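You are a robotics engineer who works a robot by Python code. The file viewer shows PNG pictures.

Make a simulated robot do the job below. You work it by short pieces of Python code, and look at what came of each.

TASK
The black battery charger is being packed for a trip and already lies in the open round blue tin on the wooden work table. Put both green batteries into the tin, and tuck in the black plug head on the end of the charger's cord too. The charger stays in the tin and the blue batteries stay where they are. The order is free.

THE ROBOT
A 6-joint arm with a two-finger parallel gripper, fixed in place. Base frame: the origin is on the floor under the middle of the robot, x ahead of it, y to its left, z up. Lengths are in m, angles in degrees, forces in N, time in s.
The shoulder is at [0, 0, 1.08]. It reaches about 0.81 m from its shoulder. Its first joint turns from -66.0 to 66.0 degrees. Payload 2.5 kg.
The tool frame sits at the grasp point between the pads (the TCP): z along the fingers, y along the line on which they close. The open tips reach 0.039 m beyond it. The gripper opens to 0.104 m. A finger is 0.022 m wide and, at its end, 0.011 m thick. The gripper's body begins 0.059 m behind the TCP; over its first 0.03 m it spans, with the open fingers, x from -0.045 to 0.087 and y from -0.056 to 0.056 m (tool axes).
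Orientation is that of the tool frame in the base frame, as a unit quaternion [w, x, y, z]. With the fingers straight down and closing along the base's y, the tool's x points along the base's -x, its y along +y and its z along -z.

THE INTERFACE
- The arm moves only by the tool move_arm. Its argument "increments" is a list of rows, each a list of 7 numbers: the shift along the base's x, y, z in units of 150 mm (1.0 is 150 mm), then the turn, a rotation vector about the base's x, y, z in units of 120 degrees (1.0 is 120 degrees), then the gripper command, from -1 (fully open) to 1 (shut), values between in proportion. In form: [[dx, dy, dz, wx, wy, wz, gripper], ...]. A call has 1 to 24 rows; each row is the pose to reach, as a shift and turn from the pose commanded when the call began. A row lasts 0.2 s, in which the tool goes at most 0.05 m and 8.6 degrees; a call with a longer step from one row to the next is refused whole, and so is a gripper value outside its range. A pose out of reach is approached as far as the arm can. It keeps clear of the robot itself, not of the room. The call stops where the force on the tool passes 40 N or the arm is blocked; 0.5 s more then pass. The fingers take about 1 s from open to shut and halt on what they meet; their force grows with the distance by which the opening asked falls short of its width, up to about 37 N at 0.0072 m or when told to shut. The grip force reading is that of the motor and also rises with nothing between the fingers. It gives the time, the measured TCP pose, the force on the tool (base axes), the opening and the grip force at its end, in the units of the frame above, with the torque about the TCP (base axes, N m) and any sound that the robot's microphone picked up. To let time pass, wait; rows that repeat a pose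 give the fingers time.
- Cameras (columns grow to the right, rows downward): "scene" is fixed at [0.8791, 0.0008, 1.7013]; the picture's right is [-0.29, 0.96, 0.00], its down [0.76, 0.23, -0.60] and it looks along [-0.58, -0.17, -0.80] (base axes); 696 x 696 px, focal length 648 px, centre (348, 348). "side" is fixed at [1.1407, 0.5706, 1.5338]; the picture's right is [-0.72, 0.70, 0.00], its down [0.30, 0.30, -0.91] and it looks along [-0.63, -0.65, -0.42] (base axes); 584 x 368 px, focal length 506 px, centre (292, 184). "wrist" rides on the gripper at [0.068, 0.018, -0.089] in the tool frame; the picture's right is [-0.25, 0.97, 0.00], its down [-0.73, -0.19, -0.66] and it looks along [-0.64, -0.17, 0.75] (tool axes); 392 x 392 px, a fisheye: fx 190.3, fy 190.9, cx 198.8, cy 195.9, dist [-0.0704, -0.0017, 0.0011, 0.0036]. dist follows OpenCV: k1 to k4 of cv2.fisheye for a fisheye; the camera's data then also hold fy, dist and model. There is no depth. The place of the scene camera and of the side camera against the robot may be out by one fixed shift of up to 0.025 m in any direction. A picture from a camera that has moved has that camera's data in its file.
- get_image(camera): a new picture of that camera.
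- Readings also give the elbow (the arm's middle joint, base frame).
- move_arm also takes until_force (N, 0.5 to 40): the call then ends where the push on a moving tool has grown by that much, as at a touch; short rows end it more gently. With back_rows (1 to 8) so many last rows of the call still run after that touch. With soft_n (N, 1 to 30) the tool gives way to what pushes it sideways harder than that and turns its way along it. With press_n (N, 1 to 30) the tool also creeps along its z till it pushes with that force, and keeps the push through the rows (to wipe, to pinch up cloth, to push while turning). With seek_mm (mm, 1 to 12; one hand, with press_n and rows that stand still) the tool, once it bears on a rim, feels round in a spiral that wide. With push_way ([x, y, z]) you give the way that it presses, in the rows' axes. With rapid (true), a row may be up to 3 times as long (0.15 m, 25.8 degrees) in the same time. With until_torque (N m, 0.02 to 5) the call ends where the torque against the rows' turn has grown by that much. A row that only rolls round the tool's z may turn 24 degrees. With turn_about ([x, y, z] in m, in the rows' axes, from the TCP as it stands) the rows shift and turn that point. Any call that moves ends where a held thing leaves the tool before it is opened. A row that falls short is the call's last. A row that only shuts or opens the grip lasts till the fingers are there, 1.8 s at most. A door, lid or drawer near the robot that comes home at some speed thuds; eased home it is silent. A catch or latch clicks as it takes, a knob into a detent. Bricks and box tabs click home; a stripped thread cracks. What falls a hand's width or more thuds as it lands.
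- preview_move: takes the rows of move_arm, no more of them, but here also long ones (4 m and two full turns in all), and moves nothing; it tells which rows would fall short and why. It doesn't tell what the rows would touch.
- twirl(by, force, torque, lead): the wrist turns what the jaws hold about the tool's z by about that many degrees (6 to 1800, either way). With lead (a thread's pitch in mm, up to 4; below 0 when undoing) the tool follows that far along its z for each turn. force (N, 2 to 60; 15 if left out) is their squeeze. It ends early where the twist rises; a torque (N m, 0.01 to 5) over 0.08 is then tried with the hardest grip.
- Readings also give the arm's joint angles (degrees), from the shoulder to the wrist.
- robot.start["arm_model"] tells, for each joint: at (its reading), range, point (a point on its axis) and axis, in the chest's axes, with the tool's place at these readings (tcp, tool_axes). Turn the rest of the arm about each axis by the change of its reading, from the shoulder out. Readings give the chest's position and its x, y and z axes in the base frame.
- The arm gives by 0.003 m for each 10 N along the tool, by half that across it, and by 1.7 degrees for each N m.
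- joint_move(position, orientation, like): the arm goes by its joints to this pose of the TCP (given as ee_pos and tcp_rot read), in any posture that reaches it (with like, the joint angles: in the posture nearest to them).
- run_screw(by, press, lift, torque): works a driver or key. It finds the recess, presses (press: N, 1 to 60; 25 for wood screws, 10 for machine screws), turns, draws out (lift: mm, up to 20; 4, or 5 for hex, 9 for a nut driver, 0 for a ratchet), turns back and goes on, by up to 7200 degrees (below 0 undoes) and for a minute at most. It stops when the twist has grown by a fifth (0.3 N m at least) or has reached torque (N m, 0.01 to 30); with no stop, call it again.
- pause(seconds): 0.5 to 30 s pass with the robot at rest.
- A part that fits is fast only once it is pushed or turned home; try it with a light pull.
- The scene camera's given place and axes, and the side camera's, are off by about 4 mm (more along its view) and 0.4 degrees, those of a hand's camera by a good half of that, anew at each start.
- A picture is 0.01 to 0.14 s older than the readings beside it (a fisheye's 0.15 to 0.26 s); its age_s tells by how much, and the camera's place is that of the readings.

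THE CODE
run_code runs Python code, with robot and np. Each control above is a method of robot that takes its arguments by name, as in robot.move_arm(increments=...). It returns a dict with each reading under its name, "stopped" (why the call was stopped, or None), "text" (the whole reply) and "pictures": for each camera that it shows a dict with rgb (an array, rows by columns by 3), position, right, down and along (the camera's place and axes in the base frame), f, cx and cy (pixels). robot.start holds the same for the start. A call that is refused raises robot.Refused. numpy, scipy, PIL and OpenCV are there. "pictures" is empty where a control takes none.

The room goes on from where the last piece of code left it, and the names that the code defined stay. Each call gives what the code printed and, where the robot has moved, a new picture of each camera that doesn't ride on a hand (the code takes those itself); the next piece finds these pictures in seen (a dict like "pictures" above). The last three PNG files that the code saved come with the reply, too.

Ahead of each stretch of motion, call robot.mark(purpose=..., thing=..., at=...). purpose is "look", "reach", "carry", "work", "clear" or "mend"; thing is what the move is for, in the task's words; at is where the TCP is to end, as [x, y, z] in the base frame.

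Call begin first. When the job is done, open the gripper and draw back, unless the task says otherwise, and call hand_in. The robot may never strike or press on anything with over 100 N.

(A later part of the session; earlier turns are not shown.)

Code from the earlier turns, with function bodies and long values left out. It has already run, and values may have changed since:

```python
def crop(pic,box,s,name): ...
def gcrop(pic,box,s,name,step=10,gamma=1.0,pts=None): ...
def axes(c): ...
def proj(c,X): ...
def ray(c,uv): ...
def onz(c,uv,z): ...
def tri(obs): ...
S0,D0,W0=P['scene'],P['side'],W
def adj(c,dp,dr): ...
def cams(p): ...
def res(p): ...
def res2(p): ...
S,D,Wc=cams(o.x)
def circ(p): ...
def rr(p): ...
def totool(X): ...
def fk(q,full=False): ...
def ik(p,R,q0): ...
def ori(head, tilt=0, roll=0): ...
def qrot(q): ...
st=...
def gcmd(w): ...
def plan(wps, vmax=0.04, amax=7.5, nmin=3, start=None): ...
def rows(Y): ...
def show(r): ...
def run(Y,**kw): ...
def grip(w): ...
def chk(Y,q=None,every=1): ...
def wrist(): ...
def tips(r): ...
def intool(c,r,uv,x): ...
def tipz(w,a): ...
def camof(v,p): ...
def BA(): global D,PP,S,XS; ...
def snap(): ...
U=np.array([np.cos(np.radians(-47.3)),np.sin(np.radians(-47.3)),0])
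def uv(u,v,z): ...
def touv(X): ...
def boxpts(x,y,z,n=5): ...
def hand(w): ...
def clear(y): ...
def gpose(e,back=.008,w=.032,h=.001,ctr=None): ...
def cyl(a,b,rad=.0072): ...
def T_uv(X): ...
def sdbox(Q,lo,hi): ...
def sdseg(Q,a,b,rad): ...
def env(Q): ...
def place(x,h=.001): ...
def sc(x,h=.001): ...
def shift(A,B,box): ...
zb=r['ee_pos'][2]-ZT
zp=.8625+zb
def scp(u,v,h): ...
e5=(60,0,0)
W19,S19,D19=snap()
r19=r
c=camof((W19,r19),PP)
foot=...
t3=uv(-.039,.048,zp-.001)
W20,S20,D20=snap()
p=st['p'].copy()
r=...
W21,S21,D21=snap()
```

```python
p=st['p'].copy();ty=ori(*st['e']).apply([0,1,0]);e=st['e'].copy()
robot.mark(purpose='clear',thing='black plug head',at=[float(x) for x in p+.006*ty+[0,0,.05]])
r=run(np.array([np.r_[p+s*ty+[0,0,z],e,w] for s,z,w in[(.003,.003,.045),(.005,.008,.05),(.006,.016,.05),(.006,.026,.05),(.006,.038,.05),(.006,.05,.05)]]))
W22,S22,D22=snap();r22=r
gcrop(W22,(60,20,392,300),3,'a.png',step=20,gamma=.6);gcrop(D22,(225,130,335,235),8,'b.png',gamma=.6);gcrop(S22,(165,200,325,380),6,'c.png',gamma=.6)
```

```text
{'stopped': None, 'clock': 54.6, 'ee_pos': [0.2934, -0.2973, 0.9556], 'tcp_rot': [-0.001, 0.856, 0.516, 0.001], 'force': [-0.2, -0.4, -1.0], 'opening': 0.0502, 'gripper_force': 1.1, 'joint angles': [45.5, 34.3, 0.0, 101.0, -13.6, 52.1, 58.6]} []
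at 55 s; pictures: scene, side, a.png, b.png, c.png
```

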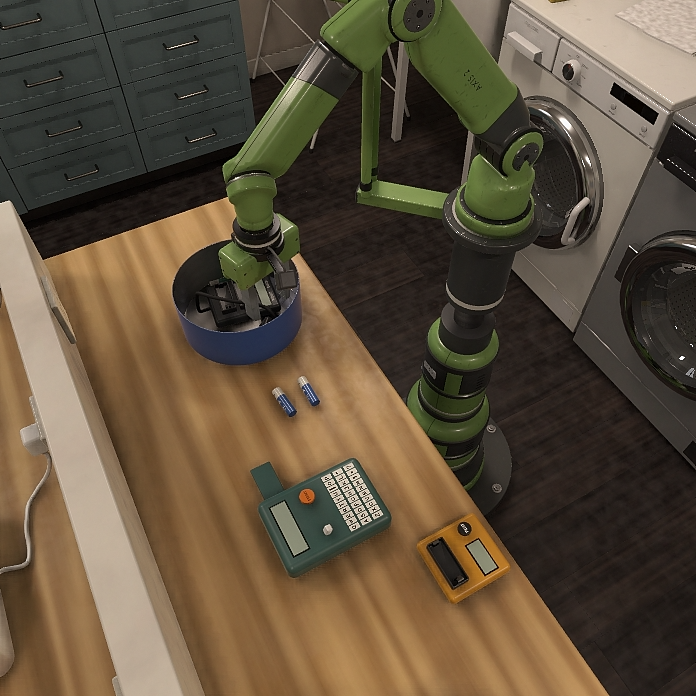

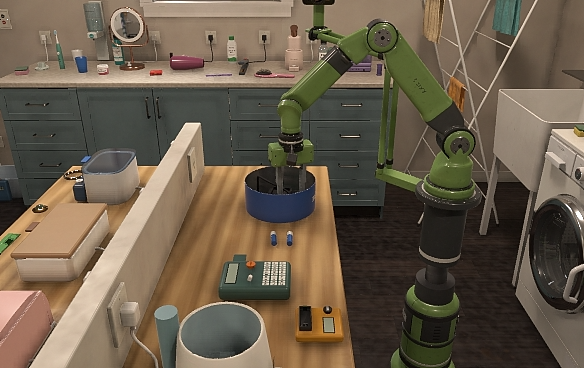

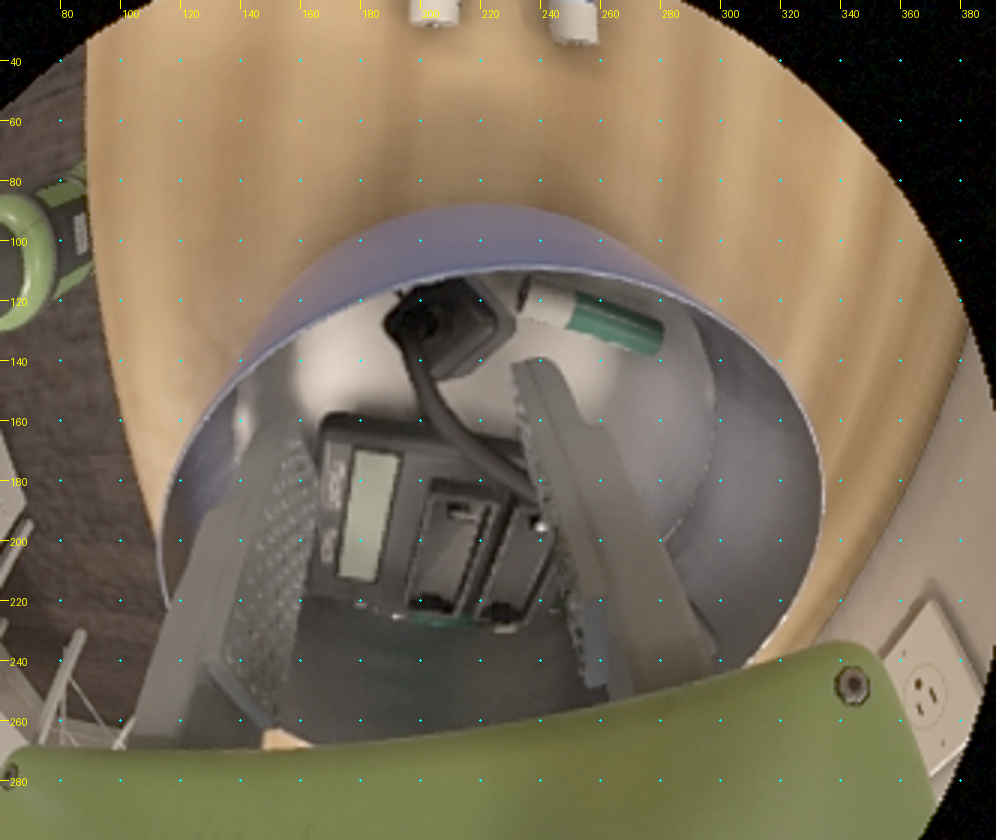

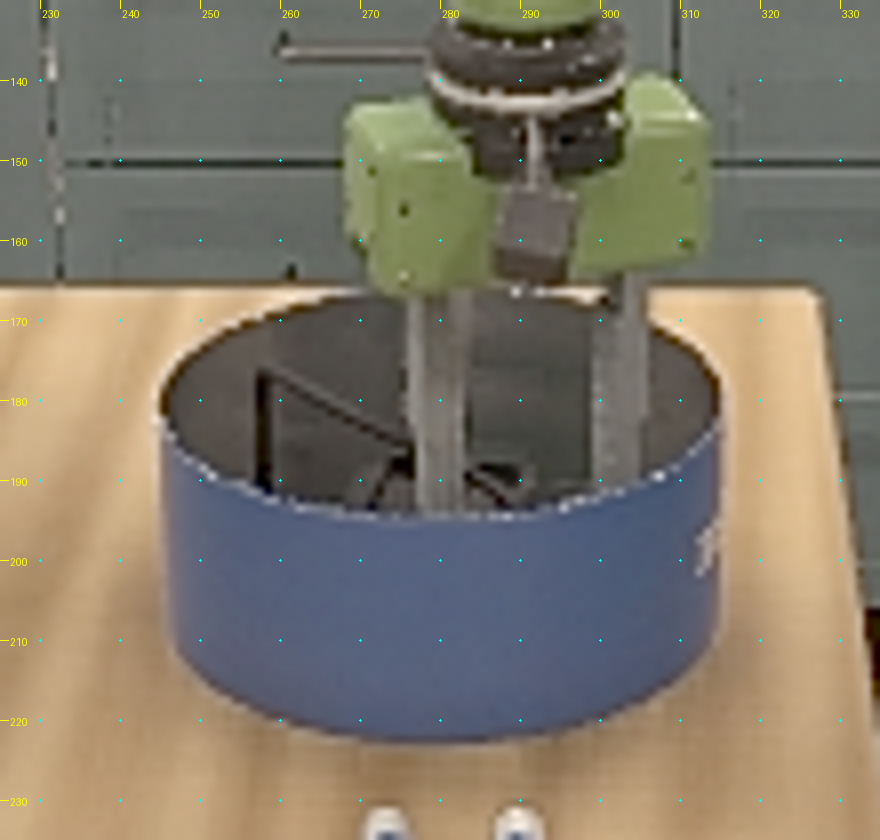

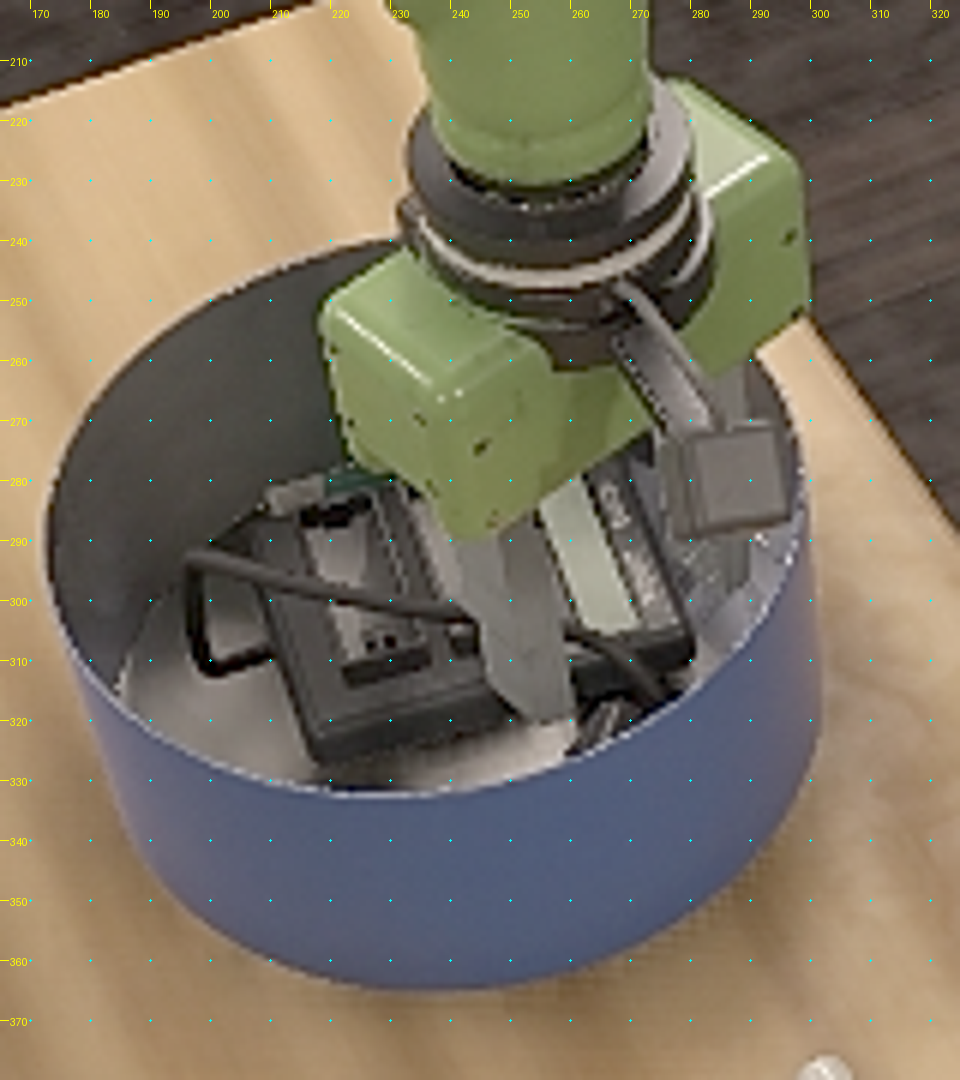

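```python
p=st['p'].copy();e=st['e'].copy();end=[.275,-.31,1.13]
robot.mark(purpose='clear',thing='black plug head',at=end)
r=run(plan([([p[0],p[1],1.0],e,.05),(end,e,.104)],vmax=.032))
W23,S23,D23=snap();r23=r;c=camof((W23,r23),PP)
gcrop(W23,(140,40,300,200),6,'a.png',step=20,gamma=.6);gcrop(D23,(225,130,335,255),8,'b.png',gamma=.6);gcrop(S23,(165,220,325,425),5,'c.png',gamma=.6)
for n,b in {'blue':(268,370,325,420),'label':(250,455,375,580),'tester':(415,510,512,606)}.items(): print(n,shift(S0,S23,b))
print('kink',touv(tri([(S,(197.5,293)),(D,(257.7,176.7))])[0]))
```

```text
{'stopped': None, 'clock': 56.6, 'ee_pos': [0.2742, -0.3101, 1.1298], 'tcp_rot': [0.0, 0.857, 0.516, 0.004], 'force': [0.1, -0.3, -0.5], 'opening': 0.1036, 'gripper_force': 0.0, 'joint angles': [48.6, 21.4, 0.0, 82.7, -26.4, 90.5, 42.5]} []
blue [-0.1455 -0.0214]
label [-0.0019 -0.0048]
tester [0.0203 0.038 ]
kink [0.0608 0.0008 0.9514]
at 57 s; pictures: scene, side, a.png, b.png, c.png
```

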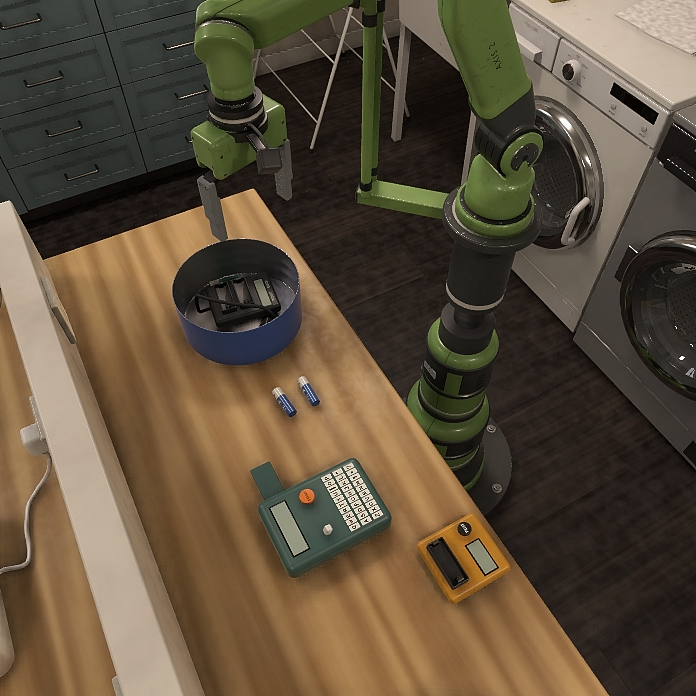

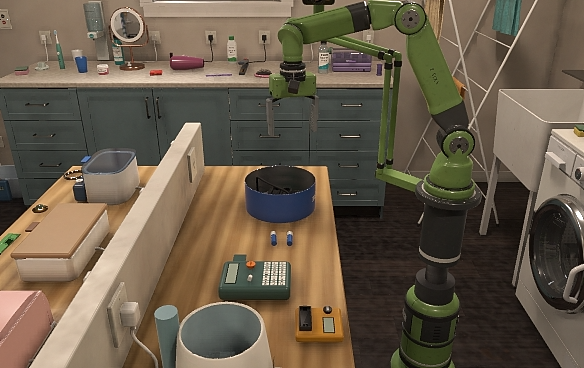

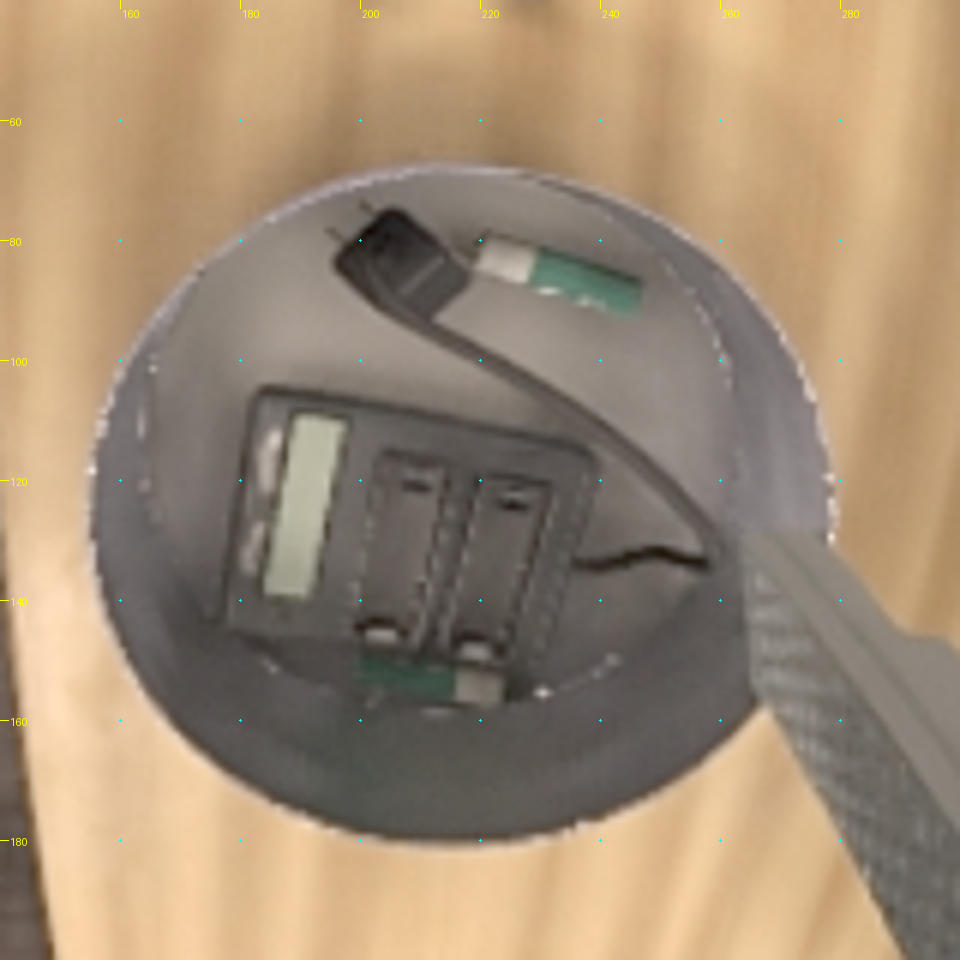

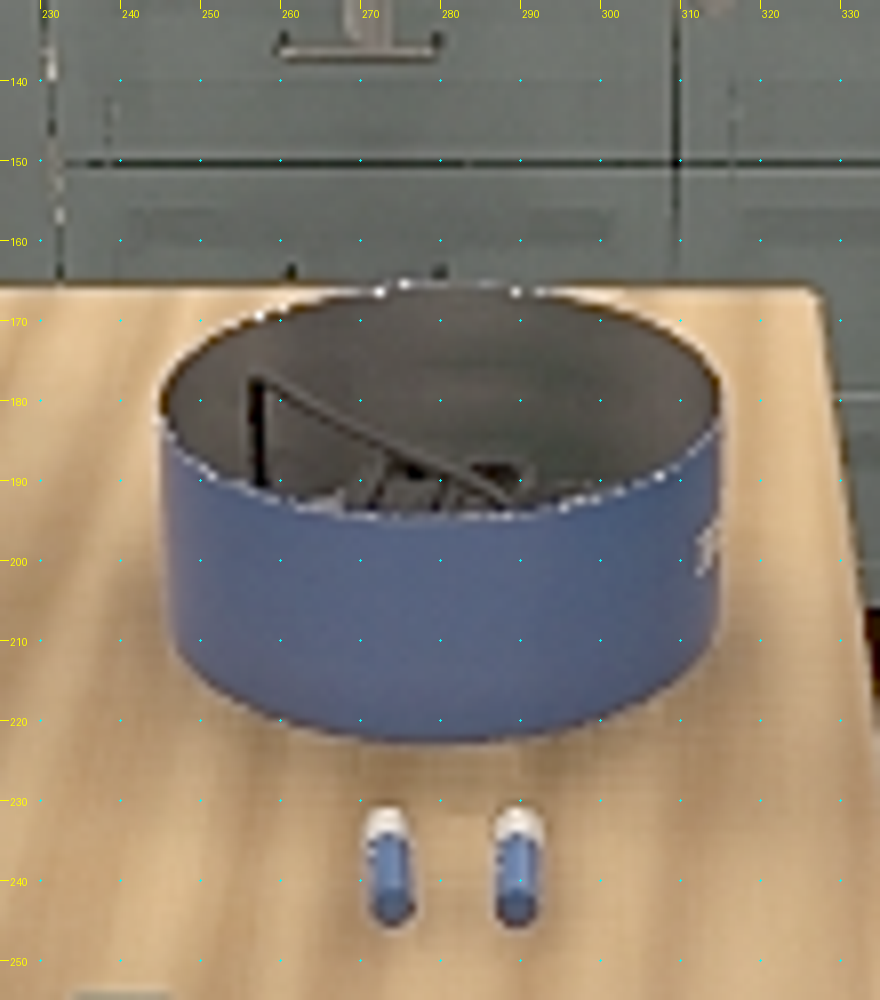

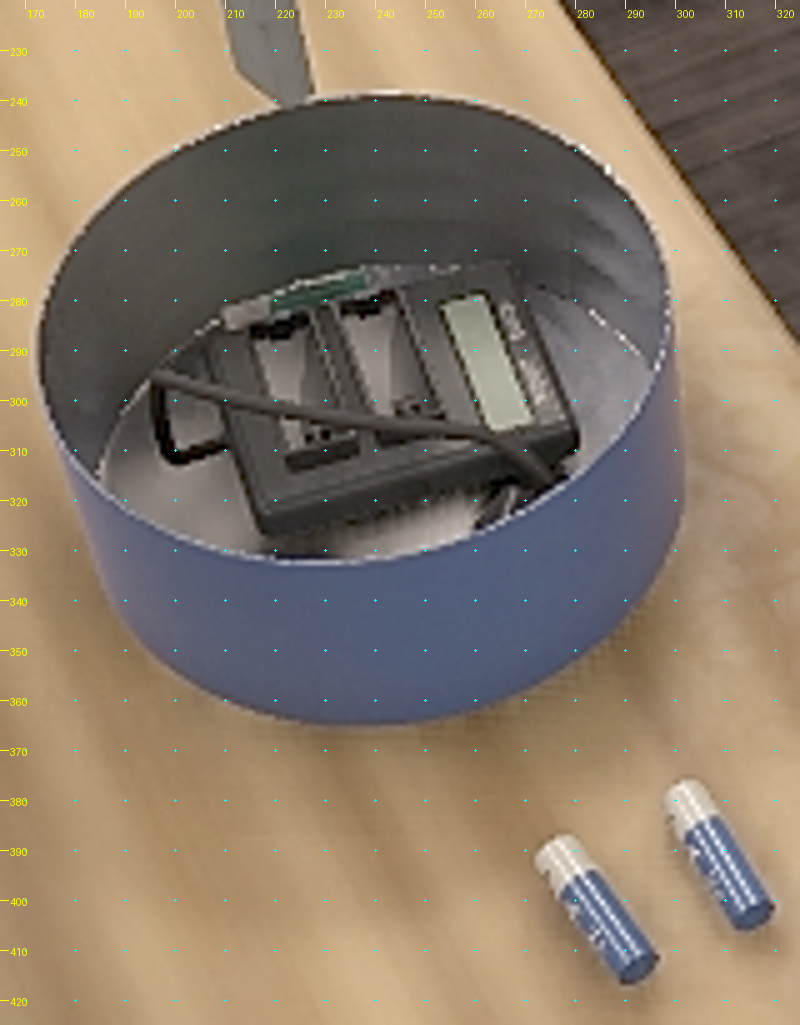

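```python
r=robot.pause(seconds=3)
W24,S24,D24=snap();c=camof((W24,r),PP)
gcrop(W24,(140,40,300,200),6,'a.png',step=20,gamma=.6);gcrop(S24,(165,220,325,425),5,'c.png',gamma=.6)
print('plug shift px',shift(W23,W24,(190,70,222,98)),'charger',shift(W23,W24,(178,102,235,148)))
q=[tri([(S,a),(c,b)])[0] for a,b in[((280.5,306),(182.7,104.3)),((217,323),(239.5,115)),((267,271.5),(177.5,144.5))]]
print([touv(x) for x in q],(q[1]+q[2])/2,np.degrees(np.arctan2(*(q[1]-q[0])[1::-1])))
```

```text
plug shift px [ 0.4038 -0.5906] charger [ 0.3448 -0.7246]
[array([-0.0603,  0.0198,  0.8796]), array([0.0442, 0.01  , 0.8812]), array([-0.0675, -0.0614,  0.8809])] [ 0.2537 -0.3642  0.881 ] -52.62765010882055
at 60 s; pictures: scene, side, a.png, c.png
```

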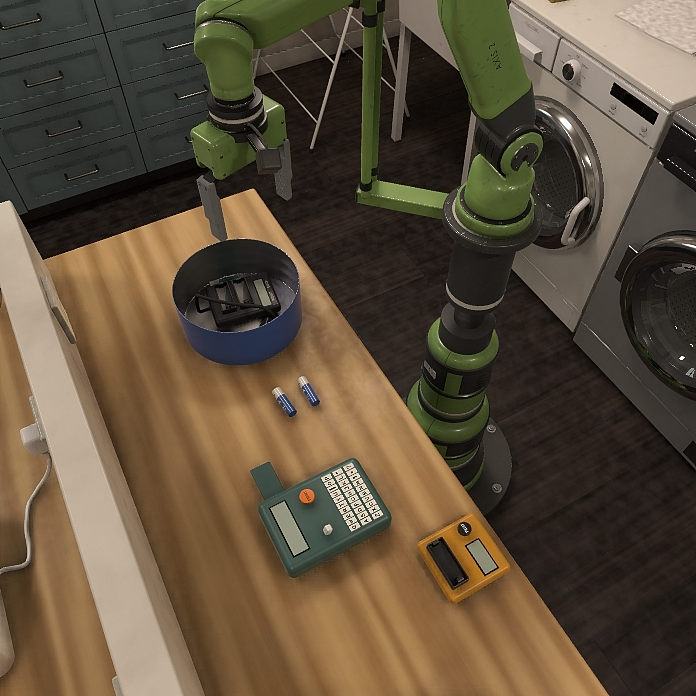

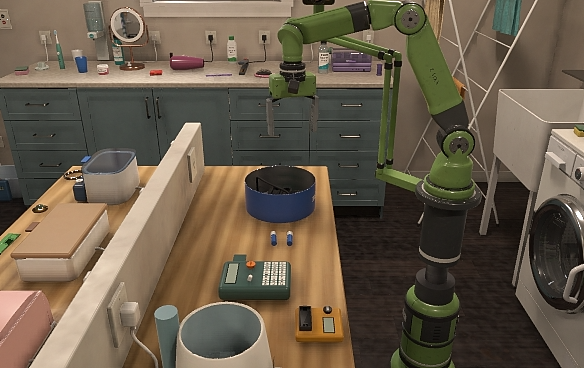

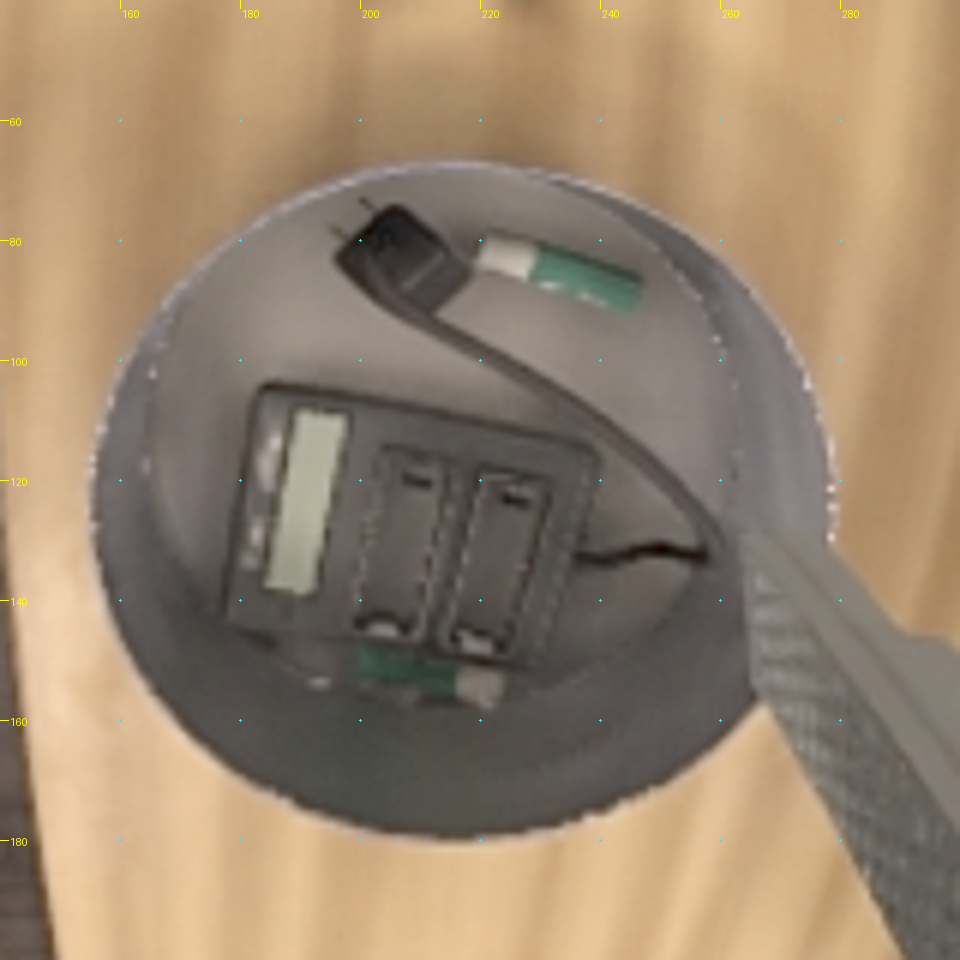

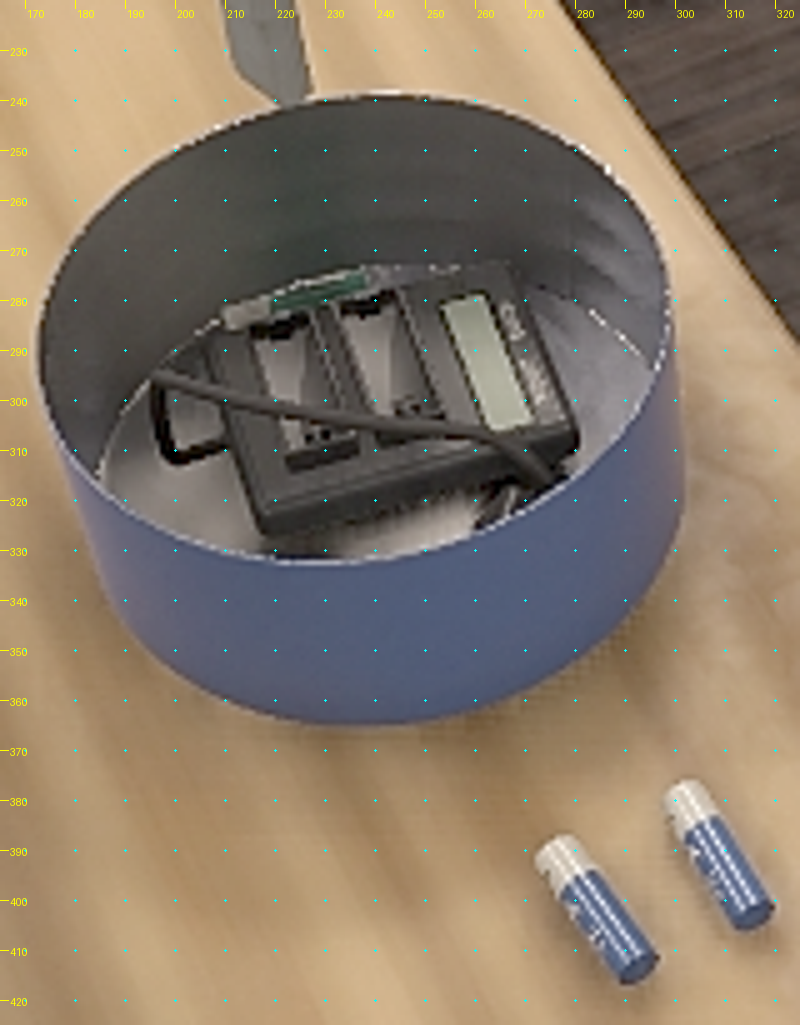

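Request:
hand_in()

```text
Handed in.
```

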